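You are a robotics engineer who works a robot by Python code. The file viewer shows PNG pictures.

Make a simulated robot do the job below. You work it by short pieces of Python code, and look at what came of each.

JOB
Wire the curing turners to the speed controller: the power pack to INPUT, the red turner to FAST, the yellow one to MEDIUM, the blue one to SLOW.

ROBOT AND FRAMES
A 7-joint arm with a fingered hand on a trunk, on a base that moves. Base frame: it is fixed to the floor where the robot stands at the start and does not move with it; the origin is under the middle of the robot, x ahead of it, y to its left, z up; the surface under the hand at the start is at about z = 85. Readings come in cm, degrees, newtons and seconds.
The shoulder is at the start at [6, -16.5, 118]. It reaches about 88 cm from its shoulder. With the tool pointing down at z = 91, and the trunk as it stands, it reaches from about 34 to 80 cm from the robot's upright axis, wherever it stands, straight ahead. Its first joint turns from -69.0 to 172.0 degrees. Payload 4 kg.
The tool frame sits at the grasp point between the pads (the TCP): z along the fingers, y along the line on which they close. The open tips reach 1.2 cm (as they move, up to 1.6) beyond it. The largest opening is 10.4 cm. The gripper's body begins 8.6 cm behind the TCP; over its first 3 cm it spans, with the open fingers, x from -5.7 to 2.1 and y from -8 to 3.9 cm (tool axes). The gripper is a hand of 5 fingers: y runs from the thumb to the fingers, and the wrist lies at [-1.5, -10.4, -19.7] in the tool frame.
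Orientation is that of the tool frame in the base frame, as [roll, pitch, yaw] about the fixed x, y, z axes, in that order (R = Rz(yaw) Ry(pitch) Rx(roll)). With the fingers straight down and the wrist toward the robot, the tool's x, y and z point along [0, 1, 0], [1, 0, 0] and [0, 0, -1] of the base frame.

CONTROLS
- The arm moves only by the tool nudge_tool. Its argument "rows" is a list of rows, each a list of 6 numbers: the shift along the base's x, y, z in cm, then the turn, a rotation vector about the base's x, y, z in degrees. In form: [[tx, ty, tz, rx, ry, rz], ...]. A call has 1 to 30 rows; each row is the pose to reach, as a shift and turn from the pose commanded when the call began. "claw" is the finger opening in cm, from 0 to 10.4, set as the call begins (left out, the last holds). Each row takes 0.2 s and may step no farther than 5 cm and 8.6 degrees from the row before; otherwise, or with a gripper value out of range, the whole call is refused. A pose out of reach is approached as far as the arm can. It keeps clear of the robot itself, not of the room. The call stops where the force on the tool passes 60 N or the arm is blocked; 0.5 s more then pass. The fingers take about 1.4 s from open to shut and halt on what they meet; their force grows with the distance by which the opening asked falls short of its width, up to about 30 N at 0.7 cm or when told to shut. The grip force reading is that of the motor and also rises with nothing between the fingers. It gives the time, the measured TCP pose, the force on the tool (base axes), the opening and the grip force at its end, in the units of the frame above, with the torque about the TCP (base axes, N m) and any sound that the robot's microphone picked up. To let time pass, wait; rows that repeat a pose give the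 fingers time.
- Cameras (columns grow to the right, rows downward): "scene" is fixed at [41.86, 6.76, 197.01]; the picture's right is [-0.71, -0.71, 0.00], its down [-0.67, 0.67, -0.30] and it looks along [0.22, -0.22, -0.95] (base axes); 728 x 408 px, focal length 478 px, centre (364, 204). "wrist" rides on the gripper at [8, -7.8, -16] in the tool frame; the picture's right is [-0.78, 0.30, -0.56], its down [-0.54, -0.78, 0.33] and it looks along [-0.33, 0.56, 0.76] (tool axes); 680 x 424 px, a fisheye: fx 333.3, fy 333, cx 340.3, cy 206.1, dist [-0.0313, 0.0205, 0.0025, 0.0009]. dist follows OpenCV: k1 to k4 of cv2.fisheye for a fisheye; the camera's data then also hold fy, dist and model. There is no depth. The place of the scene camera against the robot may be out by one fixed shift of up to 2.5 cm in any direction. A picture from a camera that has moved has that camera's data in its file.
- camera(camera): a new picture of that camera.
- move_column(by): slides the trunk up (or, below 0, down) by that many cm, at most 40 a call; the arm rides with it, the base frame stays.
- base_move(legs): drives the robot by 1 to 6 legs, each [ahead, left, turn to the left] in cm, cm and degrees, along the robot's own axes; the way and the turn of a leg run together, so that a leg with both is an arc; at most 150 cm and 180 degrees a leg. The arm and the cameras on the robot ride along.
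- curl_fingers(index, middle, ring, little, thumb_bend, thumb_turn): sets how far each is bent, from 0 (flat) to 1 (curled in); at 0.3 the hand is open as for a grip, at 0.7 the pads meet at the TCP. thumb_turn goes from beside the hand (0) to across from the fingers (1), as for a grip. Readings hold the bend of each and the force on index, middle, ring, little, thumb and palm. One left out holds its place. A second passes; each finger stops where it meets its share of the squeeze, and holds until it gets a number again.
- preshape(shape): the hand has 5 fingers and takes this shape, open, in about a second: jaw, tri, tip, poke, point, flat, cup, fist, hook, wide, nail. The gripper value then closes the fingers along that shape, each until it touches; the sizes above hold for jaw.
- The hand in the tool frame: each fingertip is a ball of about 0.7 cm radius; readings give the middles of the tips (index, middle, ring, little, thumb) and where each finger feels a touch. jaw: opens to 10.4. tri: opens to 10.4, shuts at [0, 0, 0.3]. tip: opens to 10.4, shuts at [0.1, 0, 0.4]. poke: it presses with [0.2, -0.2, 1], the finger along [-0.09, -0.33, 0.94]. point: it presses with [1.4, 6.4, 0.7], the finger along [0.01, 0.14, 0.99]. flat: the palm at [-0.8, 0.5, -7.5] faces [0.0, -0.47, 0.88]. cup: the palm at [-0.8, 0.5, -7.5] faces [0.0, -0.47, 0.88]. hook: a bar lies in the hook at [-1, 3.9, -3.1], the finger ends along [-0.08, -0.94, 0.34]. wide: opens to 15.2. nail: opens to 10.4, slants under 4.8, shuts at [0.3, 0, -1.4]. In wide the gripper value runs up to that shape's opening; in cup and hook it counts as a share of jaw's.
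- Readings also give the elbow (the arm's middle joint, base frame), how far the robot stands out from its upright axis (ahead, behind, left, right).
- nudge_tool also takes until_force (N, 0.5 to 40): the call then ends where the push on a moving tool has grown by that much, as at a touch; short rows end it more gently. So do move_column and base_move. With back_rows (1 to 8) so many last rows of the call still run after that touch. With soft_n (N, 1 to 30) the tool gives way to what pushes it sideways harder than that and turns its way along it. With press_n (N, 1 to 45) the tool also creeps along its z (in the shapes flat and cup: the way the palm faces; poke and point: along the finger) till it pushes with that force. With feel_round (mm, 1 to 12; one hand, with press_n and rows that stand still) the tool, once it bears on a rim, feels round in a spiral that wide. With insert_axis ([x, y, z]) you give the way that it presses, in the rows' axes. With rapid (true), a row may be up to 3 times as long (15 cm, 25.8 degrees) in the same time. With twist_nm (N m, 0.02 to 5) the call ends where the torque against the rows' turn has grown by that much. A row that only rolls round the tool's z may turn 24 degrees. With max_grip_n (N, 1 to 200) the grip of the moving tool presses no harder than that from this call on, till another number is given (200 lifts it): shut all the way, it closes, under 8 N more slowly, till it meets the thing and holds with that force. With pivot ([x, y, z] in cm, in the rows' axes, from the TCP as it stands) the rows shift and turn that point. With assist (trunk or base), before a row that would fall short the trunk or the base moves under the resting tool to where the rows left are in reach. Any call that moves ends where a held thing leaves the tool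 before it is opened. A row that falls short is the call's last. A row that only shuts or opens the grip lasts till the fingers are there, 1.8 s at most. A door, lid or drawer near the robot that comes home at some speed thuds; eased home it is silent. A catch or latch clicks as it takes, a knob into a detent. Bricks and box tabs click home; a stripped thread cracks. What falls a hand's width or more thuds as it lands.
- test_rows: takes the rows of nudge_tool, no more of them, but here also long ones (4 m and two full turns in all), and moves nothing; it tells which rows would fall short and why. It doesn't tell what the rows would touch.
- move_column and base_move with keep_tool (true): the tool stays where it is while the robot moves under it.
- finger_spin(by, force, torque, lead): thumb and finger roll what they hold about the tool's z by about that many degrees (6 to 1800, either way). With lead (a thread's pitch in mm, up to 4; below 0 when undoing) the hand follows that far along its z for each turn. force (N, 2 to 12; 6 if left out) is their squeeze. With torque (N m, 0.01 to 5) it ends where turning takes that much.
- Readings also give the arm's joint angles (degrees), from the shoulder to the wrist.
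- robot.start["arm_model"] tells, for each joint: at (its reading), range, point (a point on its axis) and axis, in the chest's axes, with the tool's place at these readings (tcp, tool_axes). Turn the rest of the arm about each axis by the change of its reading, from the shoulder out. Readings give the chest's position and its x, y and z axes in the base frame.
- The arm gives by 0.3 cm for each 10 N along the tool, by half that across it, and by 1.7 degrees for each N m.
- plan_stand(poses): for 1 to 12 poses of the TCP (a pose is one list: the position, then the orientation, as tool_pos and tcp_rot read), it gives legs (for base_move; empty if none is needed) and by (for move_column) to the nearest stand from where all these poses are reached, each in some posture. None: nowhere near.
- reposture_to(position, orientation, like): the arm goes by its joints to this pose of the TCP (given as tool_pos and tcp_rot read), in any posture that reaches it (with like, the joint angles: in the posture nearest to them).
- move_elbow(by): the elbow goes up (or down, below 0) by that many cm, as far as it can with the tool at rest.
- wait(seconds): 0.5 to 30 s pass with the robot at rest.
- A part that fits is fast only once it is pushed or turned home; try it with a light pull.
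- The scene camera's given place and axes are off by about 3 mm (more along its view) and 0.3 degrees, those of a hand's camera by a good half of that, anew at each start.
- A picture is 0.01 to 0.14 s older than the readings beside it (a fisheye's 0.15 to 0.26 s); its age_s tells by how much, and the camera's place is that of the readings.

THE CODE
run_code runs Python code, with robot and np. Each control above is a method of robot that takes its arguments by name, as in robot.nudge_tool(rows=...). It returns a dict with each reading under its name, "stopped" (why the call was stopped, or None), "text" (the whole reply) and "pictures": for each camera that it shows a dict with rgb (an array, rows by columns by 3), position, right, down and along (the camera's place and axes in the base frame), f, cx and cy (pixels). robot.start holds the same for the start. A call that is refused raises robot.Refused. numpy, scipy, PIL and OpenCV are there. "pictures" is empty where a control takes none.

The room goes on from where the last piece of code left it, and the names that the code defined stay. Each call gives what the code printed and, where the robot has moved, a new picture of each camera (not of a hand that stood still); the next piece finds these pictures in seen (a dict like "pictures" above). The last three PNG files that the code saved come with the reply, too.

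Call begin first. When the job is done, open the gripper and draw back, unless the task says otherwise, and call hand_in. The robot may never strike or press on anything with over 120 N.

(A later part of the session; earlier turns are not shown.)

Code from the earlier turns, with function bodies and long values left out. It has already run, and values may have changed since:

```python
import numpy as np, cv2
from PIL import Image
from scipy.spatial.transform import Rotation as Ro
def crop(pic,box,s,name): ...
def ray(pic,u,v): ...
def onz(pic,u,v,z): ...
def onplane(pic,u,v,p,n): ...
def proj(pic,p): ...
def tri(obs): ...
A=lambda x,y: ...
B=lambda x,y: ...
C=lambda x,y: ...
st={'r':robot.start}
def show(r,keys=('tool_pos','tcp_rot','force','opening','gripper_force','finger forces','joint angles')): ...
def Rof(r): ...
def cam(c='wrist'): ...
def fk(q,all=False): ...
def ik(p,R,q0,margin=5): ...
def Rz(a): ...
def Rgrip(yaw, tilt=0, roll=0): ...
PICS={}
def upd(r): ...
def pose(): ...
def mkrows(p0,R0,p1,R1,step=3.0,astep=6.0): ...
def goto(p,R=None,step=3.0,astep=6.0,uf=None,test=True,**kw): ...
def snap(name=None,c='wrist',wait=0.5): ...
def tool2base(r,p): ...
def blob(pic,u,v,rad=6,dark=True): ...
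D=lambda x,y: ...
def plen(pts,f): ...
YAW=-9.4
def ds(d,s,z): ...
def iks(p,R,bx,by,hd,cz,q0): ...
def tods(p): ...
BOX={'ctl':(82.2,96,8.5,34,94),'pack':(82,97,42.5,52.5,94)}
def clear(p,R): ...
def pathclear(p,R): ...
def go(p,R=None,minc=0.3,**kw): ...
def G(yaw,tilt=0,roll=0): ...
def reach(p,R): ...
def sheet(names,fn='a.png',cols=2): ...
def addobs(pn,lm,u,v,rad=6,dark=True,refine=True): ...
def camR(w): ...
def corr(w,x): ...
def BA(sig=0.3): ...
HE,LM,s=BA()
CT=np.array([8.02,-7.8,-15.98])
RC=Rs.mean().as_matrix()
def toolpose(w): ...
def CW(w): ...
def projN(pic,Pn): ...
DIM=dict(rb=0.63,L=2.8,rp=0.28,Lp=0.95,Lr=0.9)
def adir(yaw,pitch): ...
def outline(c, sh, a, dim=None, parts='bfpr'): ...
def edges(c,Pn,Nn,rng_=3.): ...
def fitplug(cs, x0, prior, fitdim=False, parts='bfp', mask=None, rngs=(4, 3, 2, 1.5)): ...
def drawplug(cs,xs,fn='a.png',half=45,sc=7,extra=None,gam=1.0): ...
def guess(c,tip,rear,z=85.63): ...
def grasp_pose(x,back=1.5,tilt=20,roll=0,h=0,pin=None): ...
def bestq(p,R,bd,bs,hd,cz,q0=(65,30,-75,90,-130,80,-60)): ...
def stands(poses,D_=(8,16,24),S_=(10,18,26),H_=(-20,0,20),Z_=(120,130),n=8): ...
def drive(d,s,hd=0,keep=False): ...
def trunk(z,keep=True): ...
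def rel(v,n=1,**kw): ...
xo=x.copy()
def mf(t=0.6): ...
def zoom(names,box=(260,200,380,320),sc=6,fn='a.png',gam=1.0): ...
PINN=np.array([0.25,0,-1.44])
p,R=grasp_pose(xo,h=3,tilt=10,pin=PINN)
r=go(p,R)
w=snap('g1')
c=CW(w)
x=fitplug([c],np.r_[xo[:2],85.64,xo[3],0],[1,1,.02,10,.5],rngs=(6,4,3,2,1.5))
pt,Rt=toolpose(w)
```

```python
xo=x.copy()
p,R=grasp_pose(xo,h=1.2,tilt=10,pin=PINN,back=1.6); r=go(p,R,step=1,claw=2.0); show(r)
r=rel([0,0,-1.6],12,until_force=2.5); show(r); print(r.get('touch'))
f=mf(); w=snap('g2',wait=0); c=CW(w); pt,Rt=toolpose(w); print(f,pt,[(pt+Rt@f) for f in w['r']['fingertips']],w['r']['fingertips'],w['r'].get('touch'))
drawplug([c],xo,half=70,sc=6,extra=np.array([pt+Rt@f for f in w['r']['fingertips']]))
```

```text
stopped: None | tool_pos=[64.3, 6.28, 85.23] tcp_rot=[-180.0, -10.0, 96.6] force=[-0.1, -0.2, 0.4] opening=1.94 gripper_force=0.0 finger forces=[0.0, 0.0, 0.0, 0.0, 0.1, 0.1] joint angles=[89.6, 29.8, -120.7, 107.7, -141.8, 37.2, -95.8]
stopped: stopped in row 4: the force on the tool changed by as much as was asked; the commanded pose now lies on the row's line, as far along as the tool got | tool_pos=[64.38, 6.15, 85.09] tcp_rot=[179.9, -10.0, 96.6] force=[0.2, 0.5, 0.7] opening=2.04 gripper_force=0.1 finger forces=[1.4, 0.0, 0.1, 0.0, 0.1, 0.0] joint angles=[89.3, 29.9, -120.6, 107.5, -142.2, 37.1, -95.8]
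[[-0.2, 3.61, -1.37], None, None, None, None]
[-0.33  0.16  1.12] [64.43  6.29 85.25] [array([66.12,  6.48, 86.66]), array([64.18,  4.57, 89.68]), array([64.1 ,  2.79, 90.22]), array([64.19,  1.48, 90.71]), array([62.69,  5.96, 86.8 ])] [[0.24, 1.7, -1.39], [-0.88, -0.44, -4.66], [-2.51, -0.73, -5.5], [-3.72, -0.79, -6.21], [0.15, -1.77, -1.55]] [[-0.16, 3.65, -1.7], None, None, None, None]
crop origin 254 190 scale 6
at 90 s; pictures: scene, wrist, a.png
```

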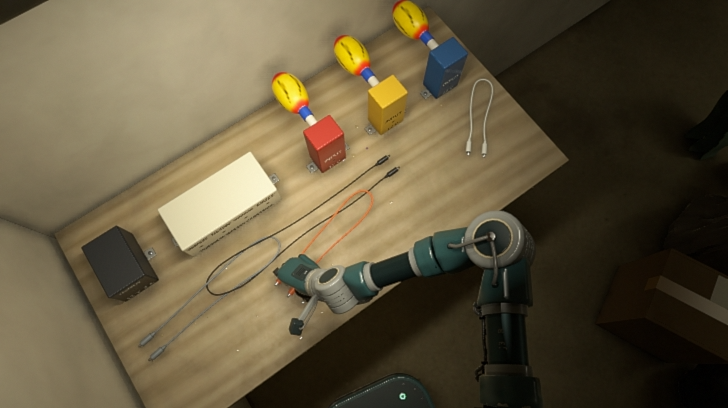

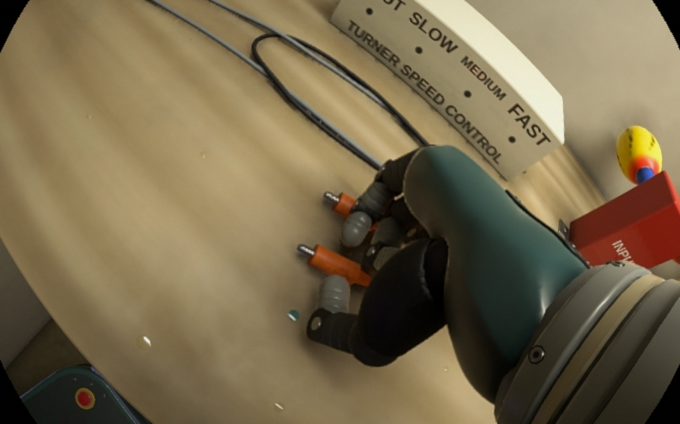

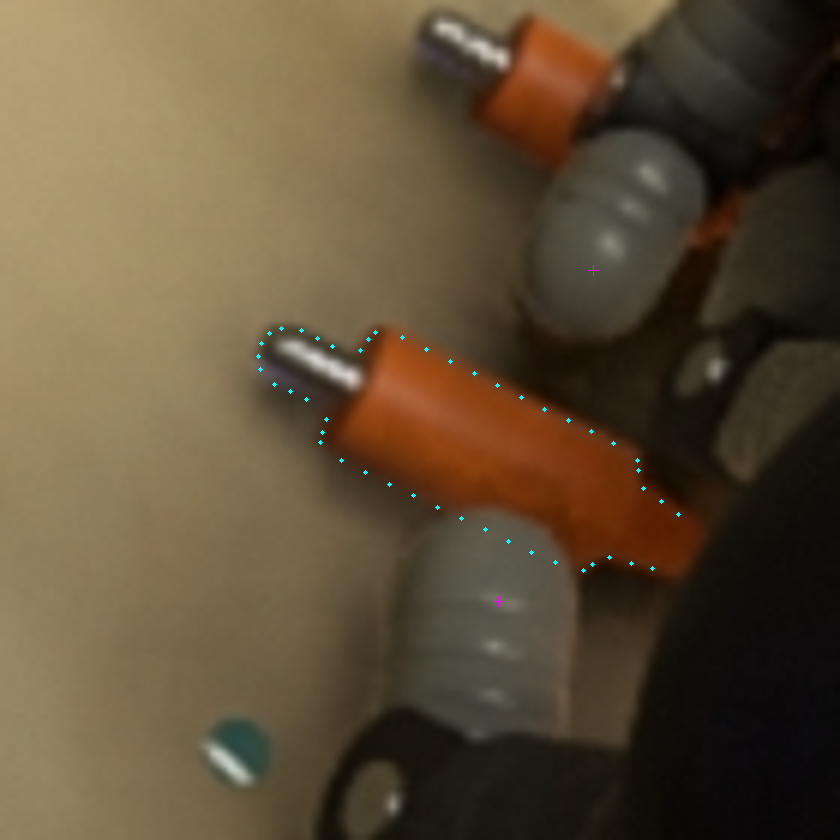

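```python
def touchdown(maxd=1.5,uf=2.5,target=1.5):
    r=rel([0,0,-maxd],int(maxd/0.12),until_force=uf)
    for i in range(5):
        f=mf()
        if f[2]>target: break
        rel([0,0,-0.07])
    print('touchdown',f,st['r']['tool_pos'],st['r']['finger forces'],st['r'].get('touch'))
def gripinfo():
    r=st['r']; print('open',r['opening'],'gf',r['gripper_force'],'ff',r['finger forces'],'tips',r['fingertips'][0],r['fingertips'][4],'touch',r.get('touch'),'stopped',r['stopped'])
rel([0,0,4],3)
upd(robot.preshape(shape='tip')); rel([0,0,0],3,claw=2.4)
p,R=grasp_pose(xo,h=1.0,tilt=10,roll=-1.5,back=1.45); r=go(p,R,step=1.5); show(r)
touchdown()
r=rel([0,0,0],3,claw=0,max_grip_n=6); gripinfo()
r=rel([0,0,1.5],3); gripinfo()
snap('g5')
```

```text
stopped: None | tool_pos=[64.51, 6.22, 86.98] tcp_rot=[178.5, -9.9, 97.3] force=[0.7, 0.0, 0.0] opening=2.55 gripper_force=0.2 finger forces=[0.0, 0.0, 0.1, 0.0, 0.0, 0.0] joint angles=[90.7, 31.1, -119.5, 109.7, -142.1, 38.1, -96.3]
touchdown [0.12 0.14 4.51] [64.47, 6.21, 86.41] [0.0, 0.1, 0.0, 0.0, 4.1, 0.0] [None, None, None, None, [-0.63, -2.2, 1.2]]
open 0.61 gf 5.9 ff [6.1, 0.1, 0.0, 0.0, 8.8, 0.0] tips [0.11, 1.02, 0.36] [0.07, -1.34, 0.36] touch [[0.11, 0.52, 0.46], None, None, None, [-0.24, -0.94, 0.63]] stopped None
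open 0.54 gf 3.0 ff [3.0, 0.0, 0.0, 0.0, 3.0, 0.1] tips [0.11, 1.13, 0.56] [0.07, -1.34, 0.36] touch [[0.05, 0.56, 0.5], None, None, None, [0.03, -0.68, 0.45]] stopped None
at 104 s; pictures: scene, wrist
```

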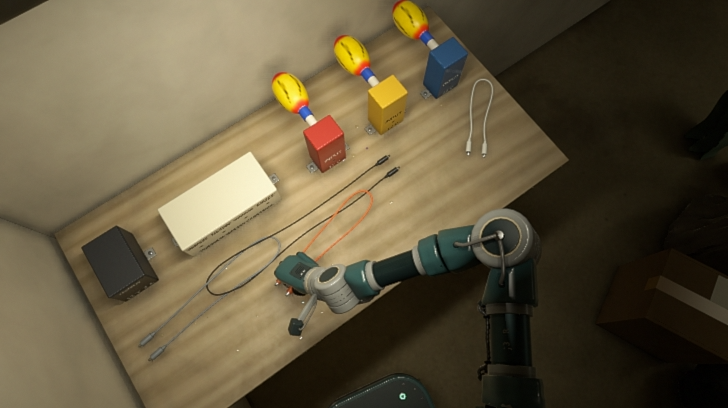

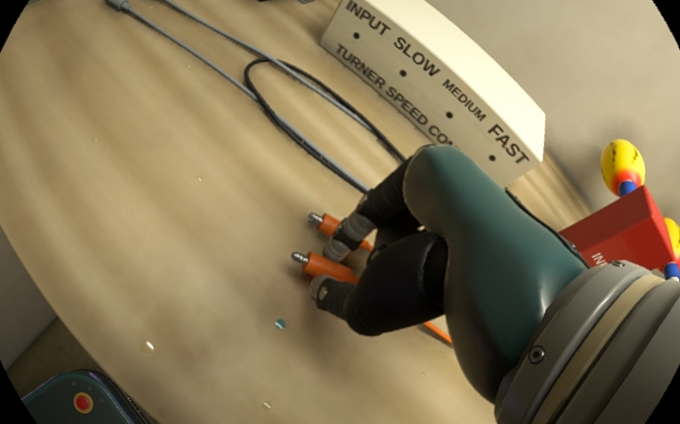

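```python
r=go(ds(61,30,87.6),G(80,10,-1.5),step=1.5,astep=3); gripinfo()
w=snap('g5')
r=rel([0,0,-1.4],10,until_force=2.0); gripinfo()
r=rel([0,0,0],3,claw=2.4)
rel([0,0,4],3); w=snap('g6')
zoom(['g5','g6'],box=(230,190,390,350),sc=4)
```

```text
open 0.74 gf 2.9 ff [3.4, 0.1, 0.0, 0.1, 3.5, 0.1] tips [0.17, 1.0, 0.4] [0.2, -1.37, 0.35] touch [[0.11, 0.53, 0.51], None, None, None, [0.12, -0.68, 0.34]] stopped None
open 0.74 gf 2.9 ff [3.5, 0.0, 0.0, 0.0, 4.1, 0.0] tips [0.17, 1.0, 0.4] [0.2, -1.37, 0.35] touch [[0.09, 0.47, 0.53], None, None, None, [-0.01, -0.9, 0.56]] stopped stopped in row 10: the force on the tool changed by as much as was asked; the commanded pose now lies on the row's line, as far along as the tool got
at 113 s; pictures: scene, wrist, a.png
```

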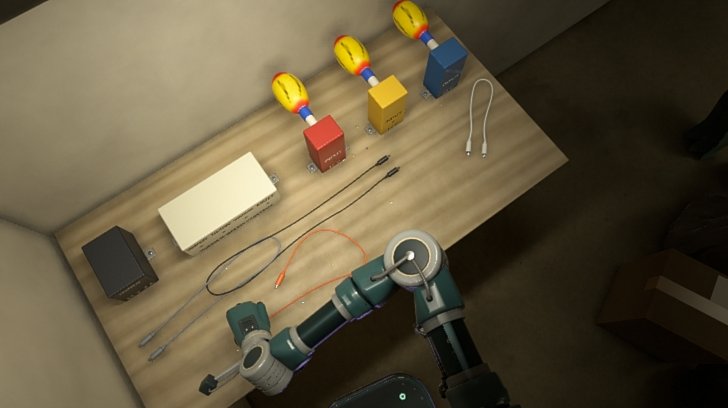

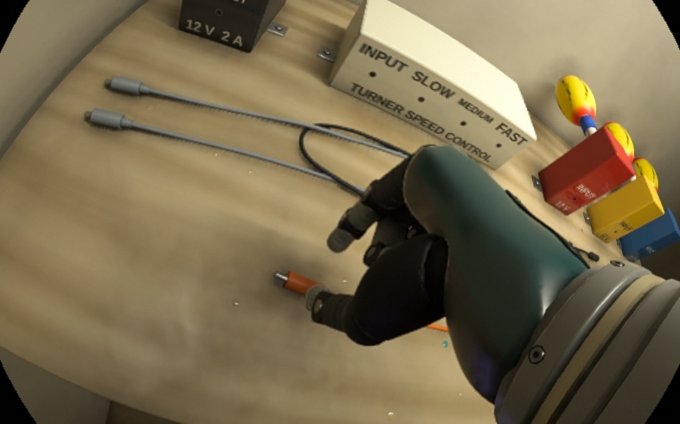

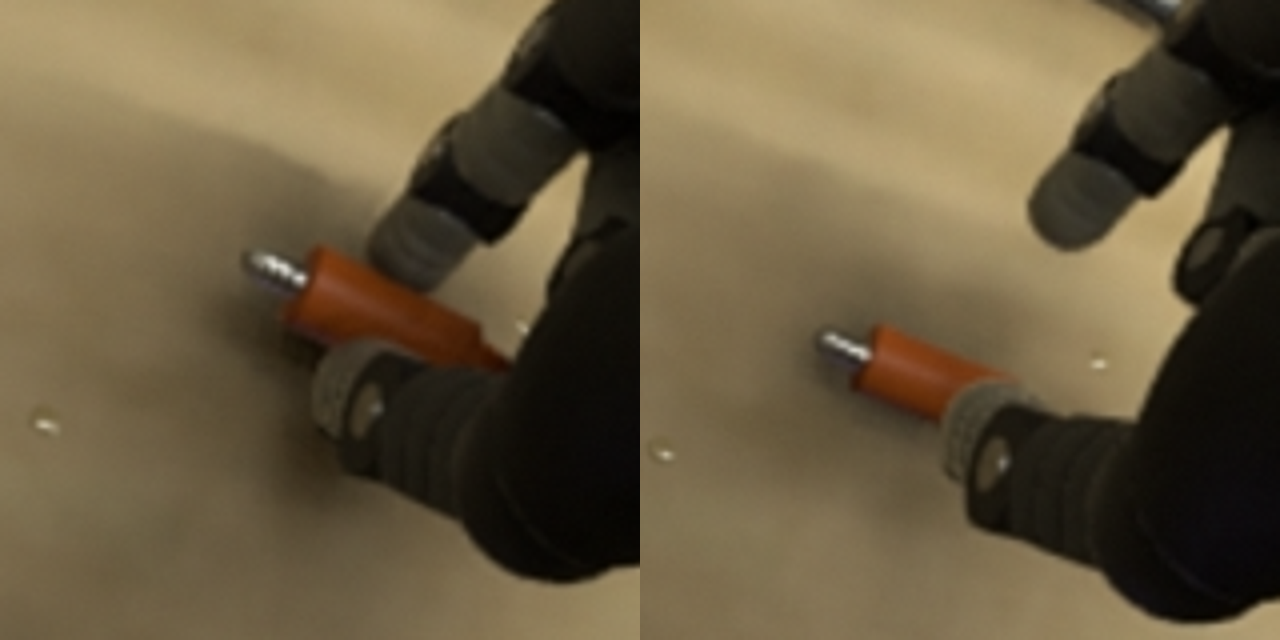

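```python
c=CW(PICS['g6']); x=guess(c,(230+(815-640)/4,190+335/4),(230+(1005-640)/4,190+415/4)); 
x=fitplug([c],x,[1,1,.02,10,.5]); print(x)
upd(robot.preshape(shape='nail')); rel([0,0,0],3,claw=2.3)
p,R=grasp_pose(x,h=1.6,tilt=10,pin=PINN,back=1.6); r=go(p,R,step=1.5); show(r)
w=snap('g1'); c=CW(w)
x=fitplug([c],np.r_[x[:2],85.64,x[3],0],[1,1,.02,10,.5],rngs=(6,4,3,2,1.5)); print(x)
pt,Rt=toolpose(w)
drawplug([c],x,half=70,sc=6,extra=np.array([pt+Rt@f for f in w['r']['fingertips']]))
```

```text
[65.19 20.97 85.63 75.97  0.02]
stopped: None | tool_pos=[64.86, 19.57, 85.75] tcp_rot=[179.9, -9.5, 75.9] force=[0.4, -0.2, -0.2] opening=2.29 gripper_force=0.0 finger forces=[0.0, 0.0, 0.1, 0.0, 0.0, 0.1] joint angles=[80.2, 7.9, -109.9, 104.7, -145.9, 71.0, -70.0]
[65.23 20.99 85.64 76.03 -0.04]
crop origin 251 193 scale 6
at 118 s; pictures: scene, wrist, a.png
```

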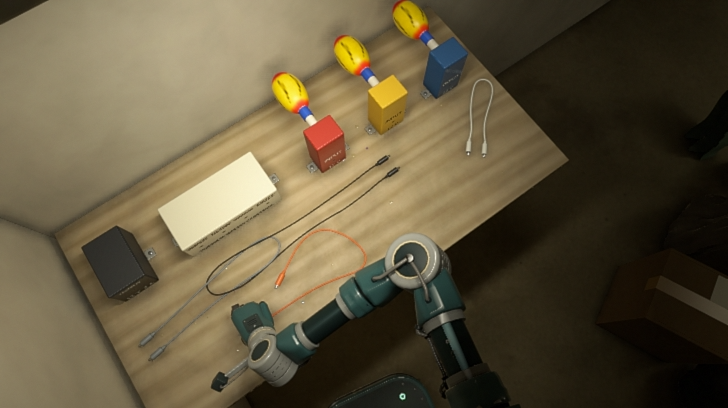

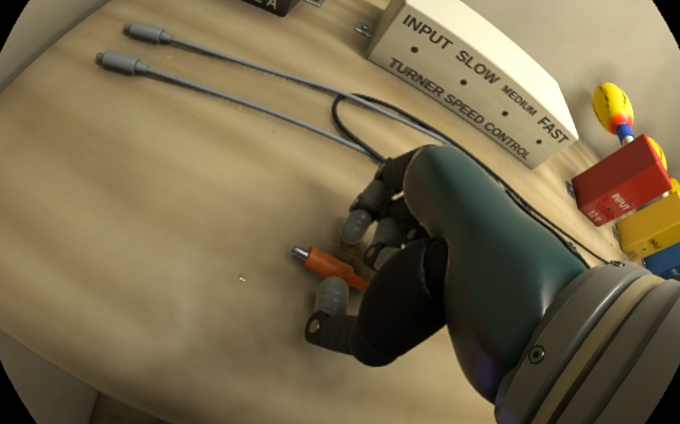

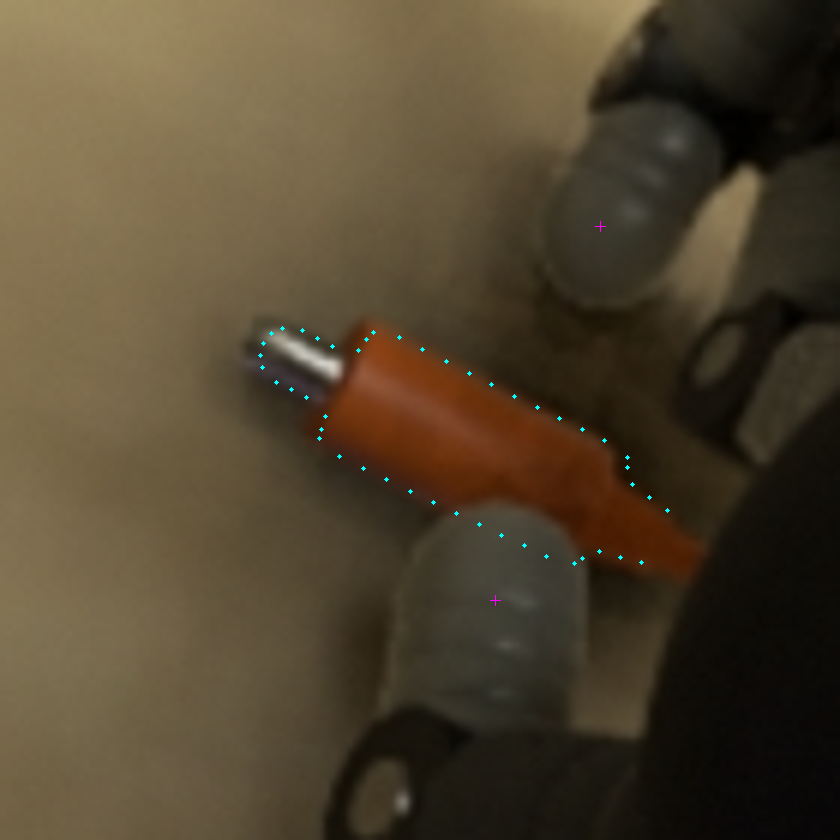

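```python
xo=x.copy(); xo[:3]+=0.12*adir(x[3],0)
p,R=grasp_pose(xo,h=0.9,tilt=10,pin=PINN,back=1.6); r=go(p,R,step=1); 
touchdown(target=2.5); print(st['r']['fingertips'])
snap('g2',wait=0)
r=rel([0,0,0],4,claw=0,max_grip_n=6,press_n=3); gripinfo(); show(r)
snap('g3'); gripinfo()
zoom(['g2','g3'],box=(270,190,390,310),sc=6,gam=0.7)
```

```text
touchdown [ 0.16 -0.28  3.22] [64.84, 19.54, 84.25] [2.2, 0.0, 0.0, 0.1, 1.6, 0.1] [[-0.05, 1.77, -0.72], None, None, None, [-0.17, -2.18, -0.64]]
[[0.18, 1.89, -1.28], [-0.97, -0.35, -4.67], [-2.52, -0.72, -5.52], [-3.62, -0.72, -6.2], [0.21, -1.96, -1.52]]
open 0.95 gf 6.0 ff [5.6, 0.1, 0.0, 0.1, 4.1, 0.0] tips [0.26, 1.01, -1.31] [0.26, -1.31, -1.56] touch [[0.4, 0.63, -1.29], None, None, None, [0.38, -0.72, -1.47]] stopped None
stopped: None | tool_pos=[64.98, 19.47, 84.21] tcp_rot=[-179.9, -10.4, 75.7] force=[0.4, 0.1, 1.8] opening=0.95 gripper_force=6.0 finger forces=[5.6, 0.1, 0.0, 0.1, 4.1, 0.0] joint angles=[78.4, 8.0, -110.9, 103.3, -147.8, 69.2, -69.3]
open 0.86 gf 6.3 ff [6.1, 0.0, 0.0, 0.0, 5.4, 0.0] tips [0.44, 0.98, -1.42] [0.26, -1.31, -1.56] touch [[0.3, 0.63, -1.36], None, None, None, [0.27, -0.76, -1.38]] stopped None
at 126 s; pictures: scene, wrist, a.png
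```

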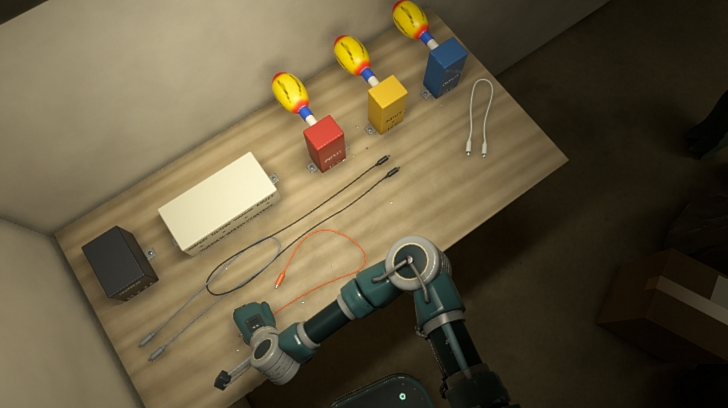

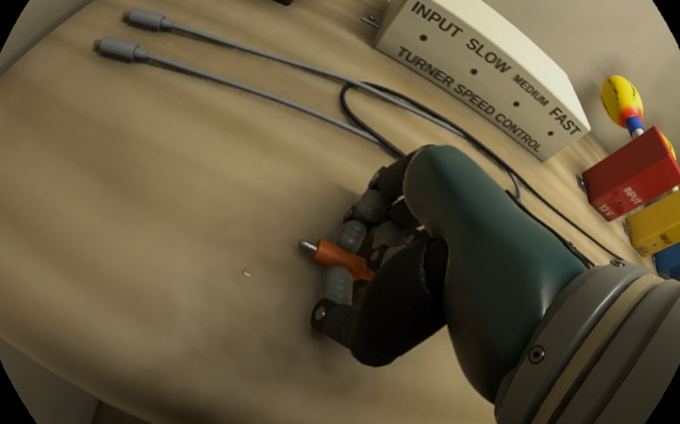

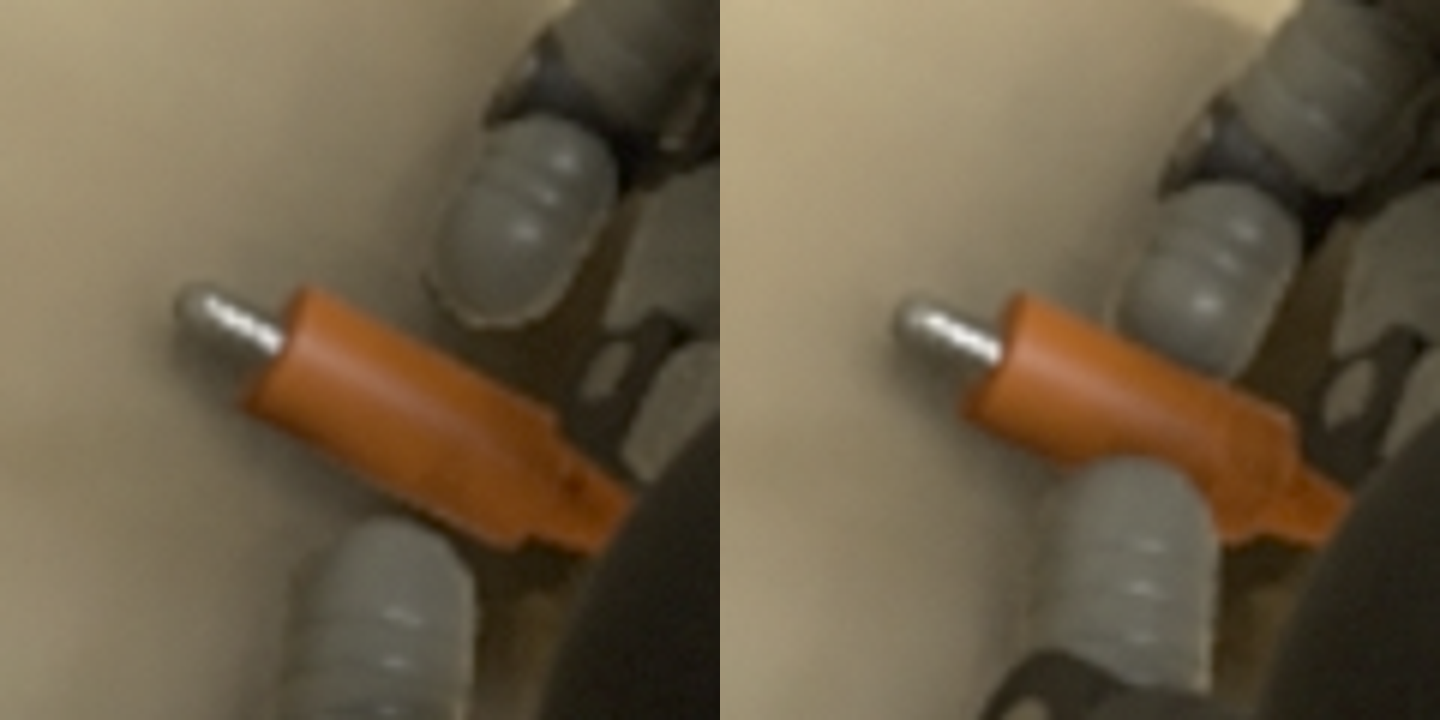

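```python
r=rel([0,0,0],4,claw=0,max_grip_n=14); gripinfo()
snap('g4'); gripinfo()
r=rel([0,0,3.2],4); gripinfo()
snap('g5'); gripinfo()
zoom(['g3','g4','g5'],box=(280,210,390,310),sc=5,gam=0.7)
```

```text
open 0.68 gf 14.3 ff [10.2, 0.0, 0.1, 0.1, 10.0, 0.0] tips [0.49, 0.92, -1.37] [0.26, -1.36, -1.45] touch [[0.29, 0.47, -1.31], None, None, None, [0.23, -0.82, -1.3]] stopped None
open 0.68 gf 9.2 ff [7.9, 0.0, 0.1, 0.1, 7.6, 0.0] tips [0.4, 0.91, -1.29] [0.28, -1.32, -1.48] touch [[0.36, 0.46, -1.31], None, None, None, [0.36, -0.86, -1.44]] stopped None
open 0.61 gf 6.1 ff [6.7, 0.1, 0.0, 0.1, 6.6, 0.0] tips [0.4, 0.91, -1.29] [0.28, -1.32, -1.48] touch [[0.36, 0.49, -1.32], None, None, None, [0.33, -0.87, -1.38]] stopped None
open 0.61 gf 6.6 ff [6.7, 0.1, 0.0, 0.1, 6.6, 0.0] tips [0.4, 0.91, -1.29] [0.28, -1.32, -1.48] touch [[0.3, 0.51, -1.35], None, None, None, [0.35, -0.73, -1.4]] stopped None
at 129 s; pictures: scene, wrist, a.png
```

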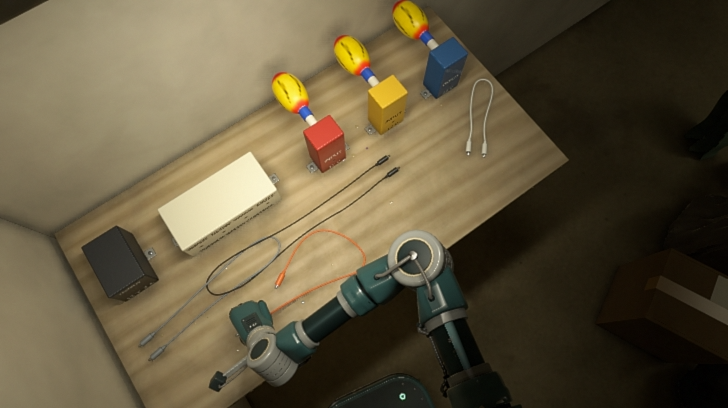

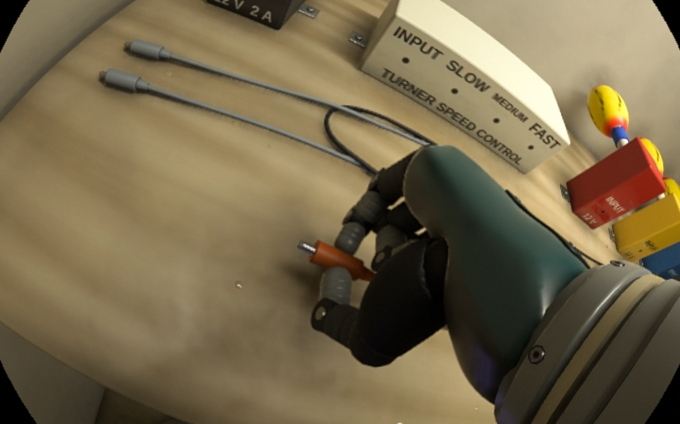

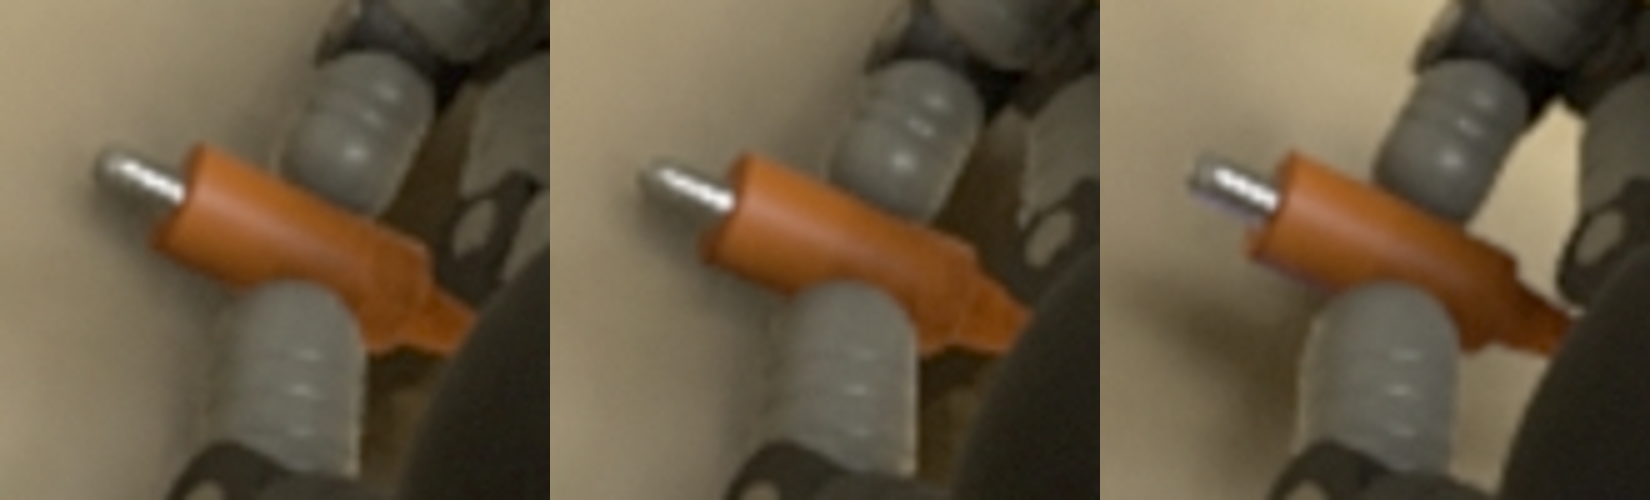

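```python
def TC(w):
    o=dict(w); o['position']=CT.copy(); o['right'],o['down'],o['along']=RC.T; return corr(o,HE)
def thumbmask(w):
    ft=np.array(w['r']['fingertips']); c=TC(w); t=projN(c,ft[4])[0]
    def m(c_,Pn,q): return (np.linalg.norm(q-t,axis=1)>21).astype(float)
    return m
def fithand(w,x0,prior=(.3,.1,.08,5,1.5),rngs=(3,2,1.5)):
    return fitplug([TC(w)],x0,np.array(prior),mask=thumbmask(w),rngs=rngs)
w=PICS['g4']; pt,Rt=toolpose(w); print(pt,w['r']['tool_pos'],Ro.from_matrix(Rt).as_euler('xyz',degrees=True))
a=Rt.T@adir(xo[3],0); pitch=np.degrees(np.arcsin(a[2])); 
h0=np.r_[np.array([0.33,-0.2,-1.39])+1.6*adir(0,pitch),0,pitch]; print(h0,Rt.T@(xo[:3]-pt))
h4=fithand(w,h0); h5=fithand(PICS['g5'],h4); print(h4,h5, (pt+Rt@h4[:3]))
drawplug([TC(w)],h4,half=45,sc=8,gam=0.7); drawplug([TC(PICS['g5'])],h5,'b.png',half=45,sc=8,gam=0.7)
```

```text
[64.9  19.48 84.36] [64.81, 19.46, 84.26] [179.99 -10.26  75.92]
[ 1.9  -0.2  -1.1   0.   10.26] [ 1.87 -0.05 -0.96]
[ 1.89 -0.29 -1.06 -4.95 10.5 ] [ 1.9  -0.24 -1.   -2.47  9.35] [65.02 21.17 85.74]
crop origin 282 211 scale 8
crop origin 281 211 scale 8
at 129 s; pictures: a.png, b.png
```

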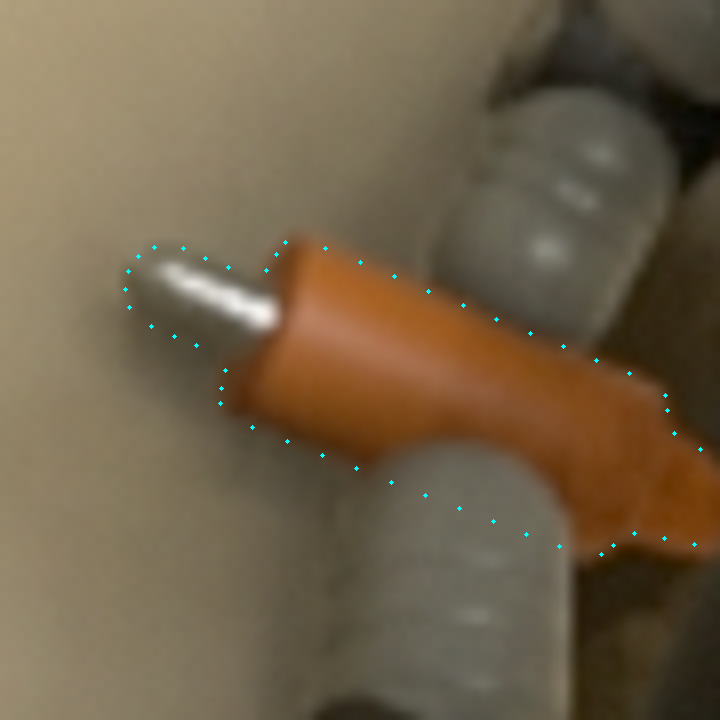

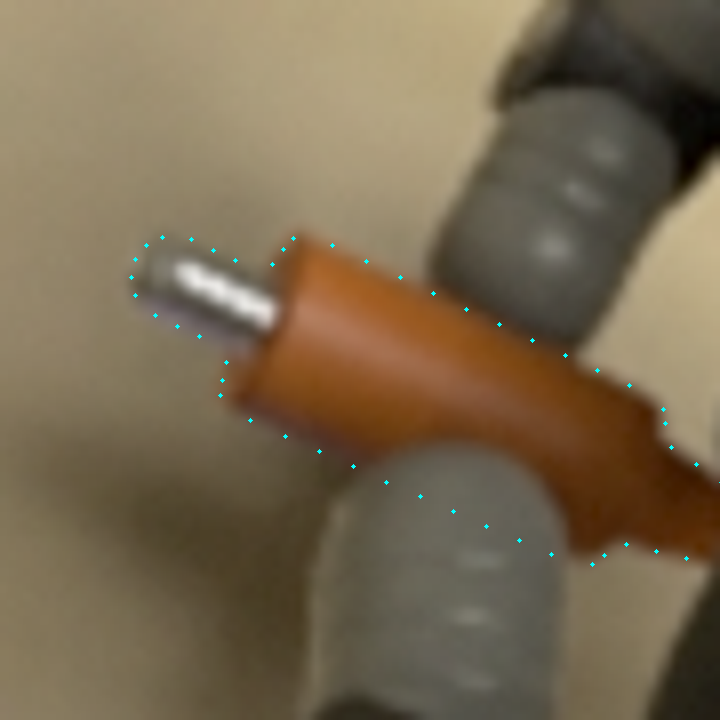

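```python
NY=YAW-0.45
NV=Rz(NY)@[1,0,0]; TV=Rz(NY)@[0,1,0]
def ins_pose(sock,h,gap,roll=0,dyaw=0,dpitch=0):
    # gap: distance of the plug's shoulder from the face
    a=adir(h[3],h[4]); R=Rgrip(NY,0,0)
    a0=R@a; tgt=adir(NY+dyaw,dpitch)
    ax=np.cross(a0,tgt); ang=np.arcsin(np.linalg.norm(ax))
    R=Ro.from_rotvec(ax/(np.linalg.norm(ax)+1e-12)*ang).as_matrix()@R
    R=Ro.from_rotvec(tgt*np.radians(roll)).as_matrix()@R
    return sock-gap*NV-R@h[:3],R
for roll in (20,25,30,35): print(roll,clear(*ins_pose(LM['PK'],h5,0,roll)))
o=stands([ins_pose(LM['PK'],h5,0,30),ins_pose(LM['PK'],h5,8,30)],D_=(20,26,32),S_=(22,27),H_=(-10,0,10),Z_=(120,130,138),n=8)
```

```text
20 (np.float64(-0.4689516779323357), 'th', 'pack')
25 (np.float64(-0.46401099792948775), 'th', 'pack')
30 (np.float64(-0.4423440483589607), 'th', 'pack')
35 (np.float64(-0.4104778313265358), 'th', 'pack')
30 (32, 27, 10, 120) [  89.    8. -107.   88.  -96.   80.    9.] [  90.    7. -108.  101.  -97.   81.   23.]
30 (26, 27, 10, 120) [  88.    7. -105.   75.  -95.   80.   -3.] [  90.    8. -107.   92.  -96.   80.   12.]
30 (32, 27, 10, 130) [  74.    7. -104.   80. -110.   79.    6.] [  74.    7. -107.   93. -112.   81.   20.]
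28 (26, 27, 10, 130) [  73.    5. -100.   66. -109.   78.   -6.] [  74.    7. -105.   83. -111.   79.   10.]
28 (32, 27, 10, 138) [  62.    5. -100.   69. -121.   76.    1.] [  61.    6. -105.   83. -123.   79.   15.]
26 (20, 27, 10, 120) [  85.    3. -102.   59.  -96.   81.  -15.] [  88.    8. -106.   80.  -95.   80.    1.]
24 (26, 27, 10, 138) [  61.    1.  -95.   53. -119.   74.  -12.] [  62.    5. -101.   73. -121.   77.    4.]
23 (32, 22, 10, 120) [  86.    1. -103.   78.  -97.   83.    7.] [  87.   -0. -104.   92.  -98.   84.   21.]
at 129 s; pictures: none, as the robot has not moved
```

```python
BOX['pack']=(82.55,97,40.9,50.1,93.5); BOX['ctl']=(82.35,96,7,32.2,93.2)
r=go(ds(66,33,90),G(60,10,5),step=2,astep=4); gripinfo()
drive(20,25,0,keep=True); trunk(126)
r=go(ds(70,38,90),G(30,10,20),step=2,astep=4); gripinfo()
drive(27,26,8,keep=True); show(st['r'])
p,R=ins_pose(LM['PK'],h5,5,30); r=go(p,R,step=2,astep=4); show(r); gripinfo()
w=snap('i1'); h=fithand(w,h5); print(h)
pt,Rt=toolpose(w)
drawplug([TC(w)],h,half=70,sc=6,gam=0.6,extra=np.array([Rt.T@(LM['PK']-pt)]))
```

```text
open 0.61 gf 6.2 ff [6.6, 0.1, 0.0, 0.0, 6.5, 0.0] tips [0.4, 0.91, -1.29] [0.28, -1.32, -1.48] touch [[0.36, 0.55, -1.22], None, None, None, [0.34, -0.75, -1.4]] stopped None
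drive None [19.7  24.67  0.  ] -0.1999999999999993 [51.3, 24.0, 24.0, 28.9]
trunk None [23.8, 20.86, 125.89]
open 0.61 gf 6.4 ff [6.6, 0.1, 0.0, 0.0, 6.3, 0.1] tips [0.4, 0.91, -1.29] [0.23, -1.35, -1.51] touch [[0.3, 0.42, -1.23], None, None, None, [0.36, -0.77, -1.27]] stopped None
drive None [26.95 25.7   0.  ] 7.9 [47.6, 24.0, 24.0, 30.2]
stopped: None | tool_pos=[75.38, 26.28, 90.1] tcp_rot=[-159.9, -9.2, 17.0] force=[-0.7, 0.3, 0.3] opening=0.61 gripper_force=6.3 finger forces=[6.4, 0.1, 0.0, 0.0, 6.3, 0.1] joint angles=[67.5, 17.1, -91.4, 106.6, -127.1, 102.1, -18.2]
stopped: None | tool_pos=[82.19, 33.03, 87.62] tcp_rot=[-149.8, -7.2, -16.6] force=[-0.4, 0.2, 0.2] opening=0.61 gripper_force=6.8 finger forces=[6.5, 0.1, 0.0, 0.0, 6.3, 0.0] joint angles=[62.6, 4.5, -82.7, 81.2, -125.1, 97.0, -0.1]
open 0.61 gf 6.8 ff [6.5, 0.1, 0.0, 0.0, 6.3, 0.0] tips [0.4, 0.91, -1.29] [0.23, -1.35, -1.51] touch [[0.32, 0.42, -1.33], None, None, None, [0.35, -0.84, -1.38]] stopped None
[ 1.87 -0.3  -0.99 -4.58 10.33]
crop origin 257 187 scale 6
at 146 s; pictures: scene, wrist, a.png
```

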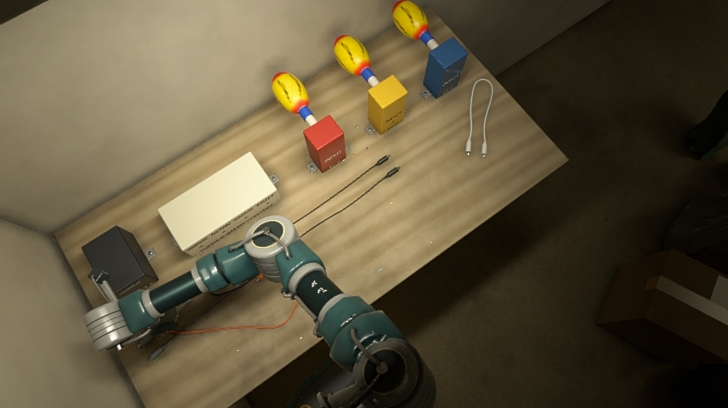

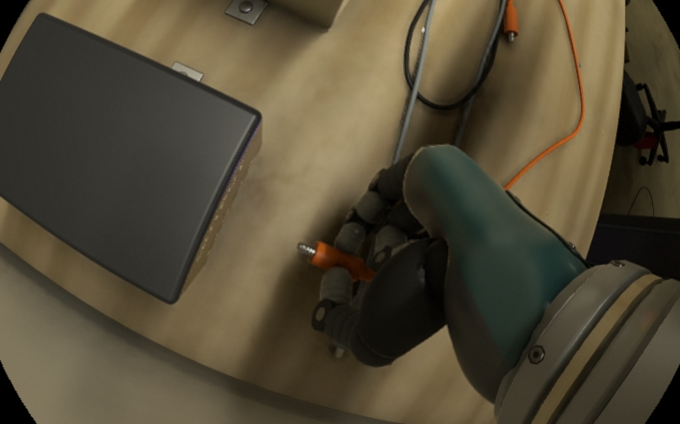

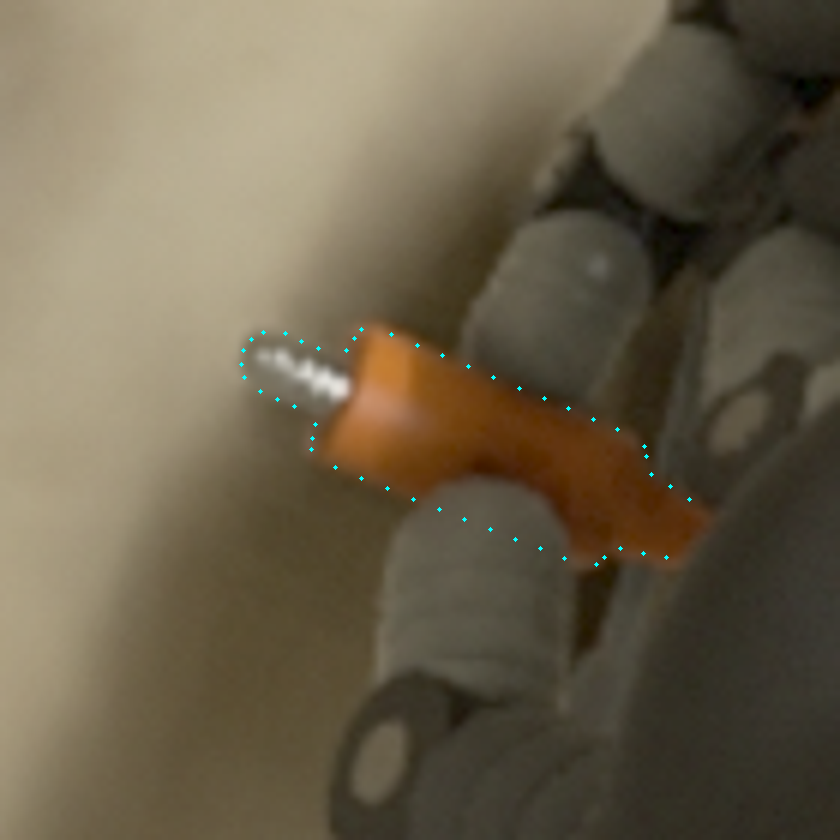

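```python
def estpose(w):
    pt,Rt=toolpose(w); r=w['r']; p2,R2=np.array(r['tool_pos']),Rof(r)
    return (pt+p2)/2,Ro.from_matrix([Rt,R2]).mean().as_matrix()
def tiperr(w,h,sock):
    pt,Rt=estpose(w); a=Rt@adir(h[3],h[4]); sh=pt+Rt@h[:3]; tip=sh+a*(DIM['Lp']-DIM['rp'])
    e=tip-sock
    return np.array([-(sh-sock)@NV,e@TV,e[2],np.degrees(np.arctan2(a@TV,a@NV)),np.degrees(np.arcsin(a[2]))])
def fwd(d,s=0,z=0,n=None,**kw):
    v=d*NV+s*TV+np.array([0,0,z]); 
    return rel(v,n or max(1,int(np.ceil(np.linalg.norm(v)/0.8))),**kw)
def approach(sock,h,roll,gaps=(3.0,2.4,1.9,1.45),**kw):
    p,R=ins_pose(sock,h,gaps[0],roll,**kw); goto(p,R,step=1.5,astep=3); E=[]
    for i,g in enumerate(gaps):
        if i: fwd(gaps[i-1]-g)
        w=snap('ap'); e=tiperr(w,h,sock); e[0]-=g; E.append(e); print('  err',e)
    m=np.mean(E,0); fwd(m[0],-m[1],-m[2]); print('mean',m); return w
h=(h+h5)/2
w=approach(LM['PK'],h,30)
print(fithand(w,h))
r=fwd(1.0,n=10,until_force=3); show(r); f=mf(); w=snap('i2',wait=0); print(tods(f),tiperr(w,h,LM['PK'])); gripinfo()
zoom(['ap','i2'],box=(260,200,380,320),gam=0.6)
```

```text
err [-0.12  0.18  0.16 -0.   -0.23]
  err [-0.13  0.04  0.1   0.07 -0.21]
  err [-0.08  0.04  0.25  0.08 -0.22]
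  err [-0.03  0.07  0.15 -0.03 -0.22]
mean [-0.09  0.08  0.17  0.03 -0.22]
[ 1.66 -0.27 -0.99 -4.35  9.16]
stopped: stopped in row 10: the force on the tool changed by as much as was asked; the commanded pose now lies on the row's line, as far along as the tool got | tool_pos=[86.8, 32.37, 87.66] tcp_rot=[-149.5, -6.6, -17.9] force=[-0.9, 0.1, -0.5] opening=0.66 gripper_force=10.4 finger forces=[10.0, 0.0, 0.0, 0.0, 9.3, 0.0] joint angles=[64.7, 2.7, -81.6, 71.0, -123.5, 93.8, -6.4]
[-2.16 -0.33  0.36] [ 0.57  0.08 -0.06  0.04 -0.17]
open 0.66 gf 14.1 ff [11.5, 0.0, 0.0, 0.1, 11.4, 0.1] tips [0.35, 0.88, -1.41] [0.23, -1.35, -1.51] touch [[0.32, 0.34, -1.28], None, None, None, [0.28, -0.75, -1.46]] stopped None
at 154 s; pictures: scene, wrist, a.png
```

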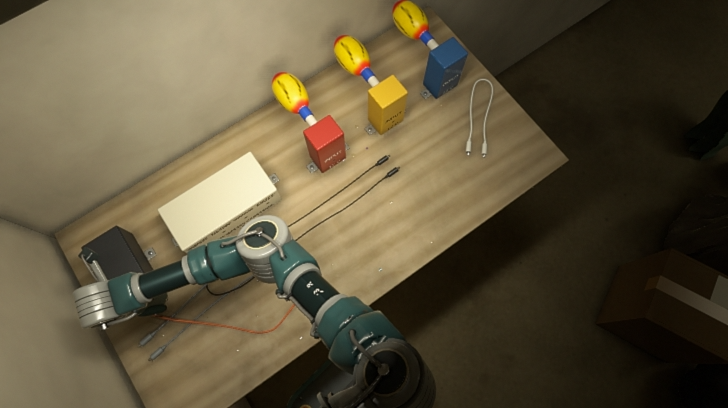

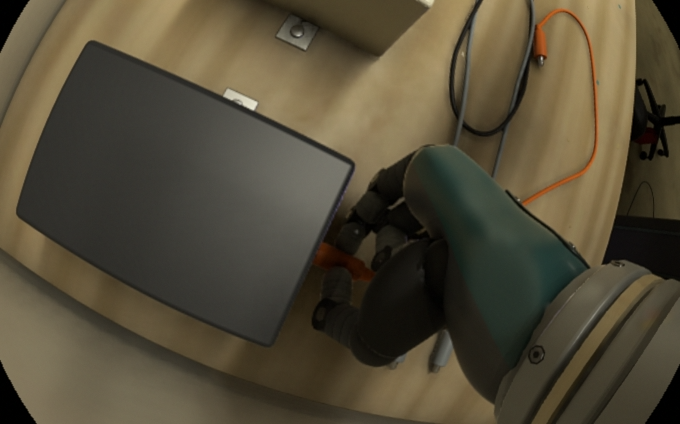

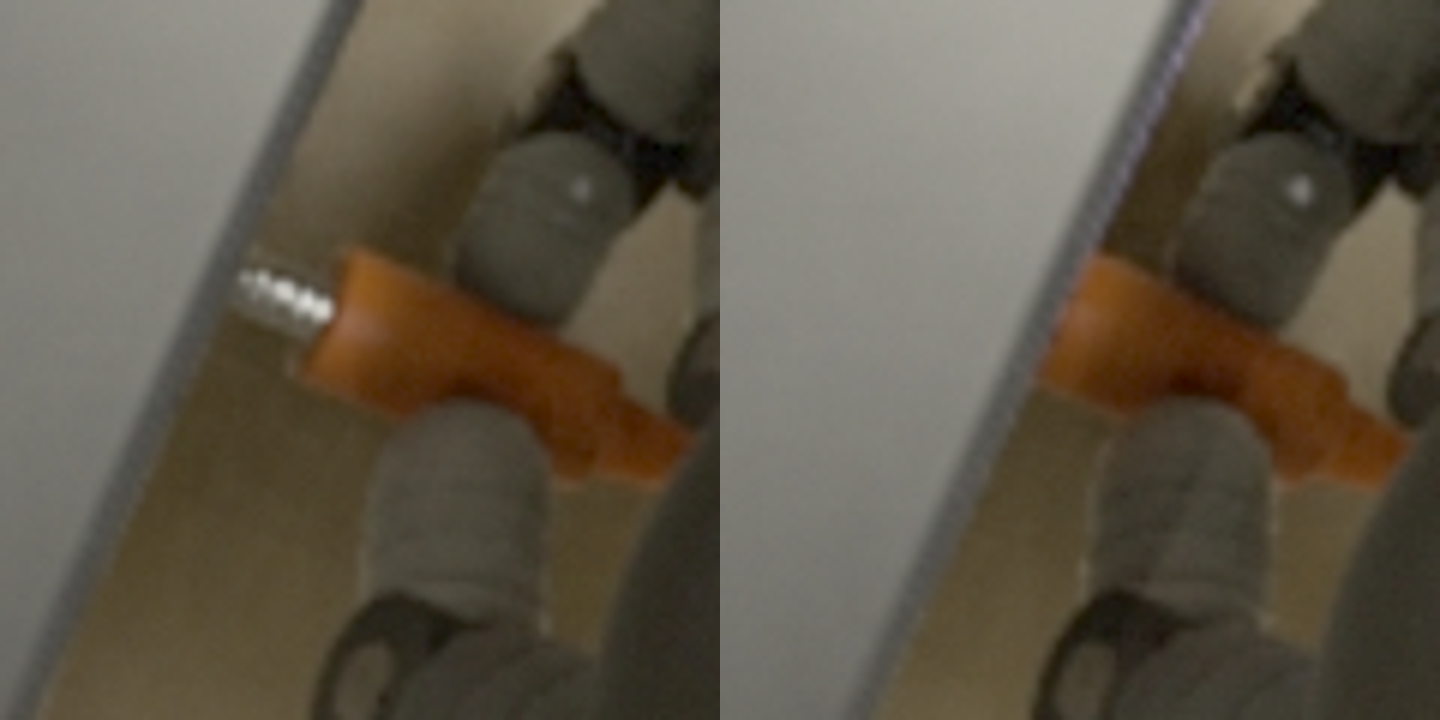

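```python
def snd(r):
    return [l for l in r['text'].split('\n') if 'sound' in l.lower() or 'click' in l.lower() or 'hear' in l.lower()]
def push(sock,h,n=8,step=0.1,fmax=14,gmin=-0.25):
    for i in range(n):
        r=fwd(step); s1_=snd(r); f=mf(); s1_+=snd(st['r']); w=snap('pu',wait=0); e=tiperr(w,h,sock)
        print('F',tods(f),'err',e[:3],'gf',st['r']['gripper_force'],st['r']['finger forces'],s1_,r['stopped'])
        if -f@NV>fmax or e[0]<gmin or r['stopped']: break
push(LM['PK'],h)
zoom(['i2','pu'],box=(260,200,380,320),gam=0.6)
```

```text
F [-1.99  0.25  0.21] err [ 0.58  0.08 -0.06] gf 13.9 [11.6, 0.0, 0.0, 0.0, 11.3, 0.0] [] None
F [-4.08 -0.36  0.02] err [ 0.66  0.09 -0.05] gf 14.6 [13.0, 0.0, 0.0, 0.0, 11.9, 0.0] [] None
F [-4.93 -0.5  -0.16] err [ 0.55 -0.03 -0.01] gf 13.9 [13.3, 0.0, 0.0, 0.0, 11.9, 0.0] [] None
F [-4.91 -0.39  0.17] err [ 0.55 -0.01  0.01] gf 14.3 [13.2, 0.0, 0.0, 0.0, 12.1, 0.0] [] None
F [-7.11 -0.78 -0.37] err [0.51 0.14 0.04] gf 13.9 [13.4, 0.1, 0.0, 0.0, 12.0, 0.0] [] None
F [-7.89 -0.34  0.08] err [ 0.46  0.13 -0.01] gf 13.9 [13.3, 0.0, 0.0, 0.1, 12.4, 0.1] [] None
F [-9.27 -0.87 -0.05] err [0.37 0.07 0.03] gf 13.5 [13.5, 0.0, 0.0, 0.1, 11.9, 0.1] [] None
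F [-9.7  -0.24 -0.16] err [0.36 0.05 0.07] gf 13.6 [12.9, 0.1, 0.0, 0.0, 12.1, 0.0] [] None
at 163 s; pictures: scene, wrist, a.png
```

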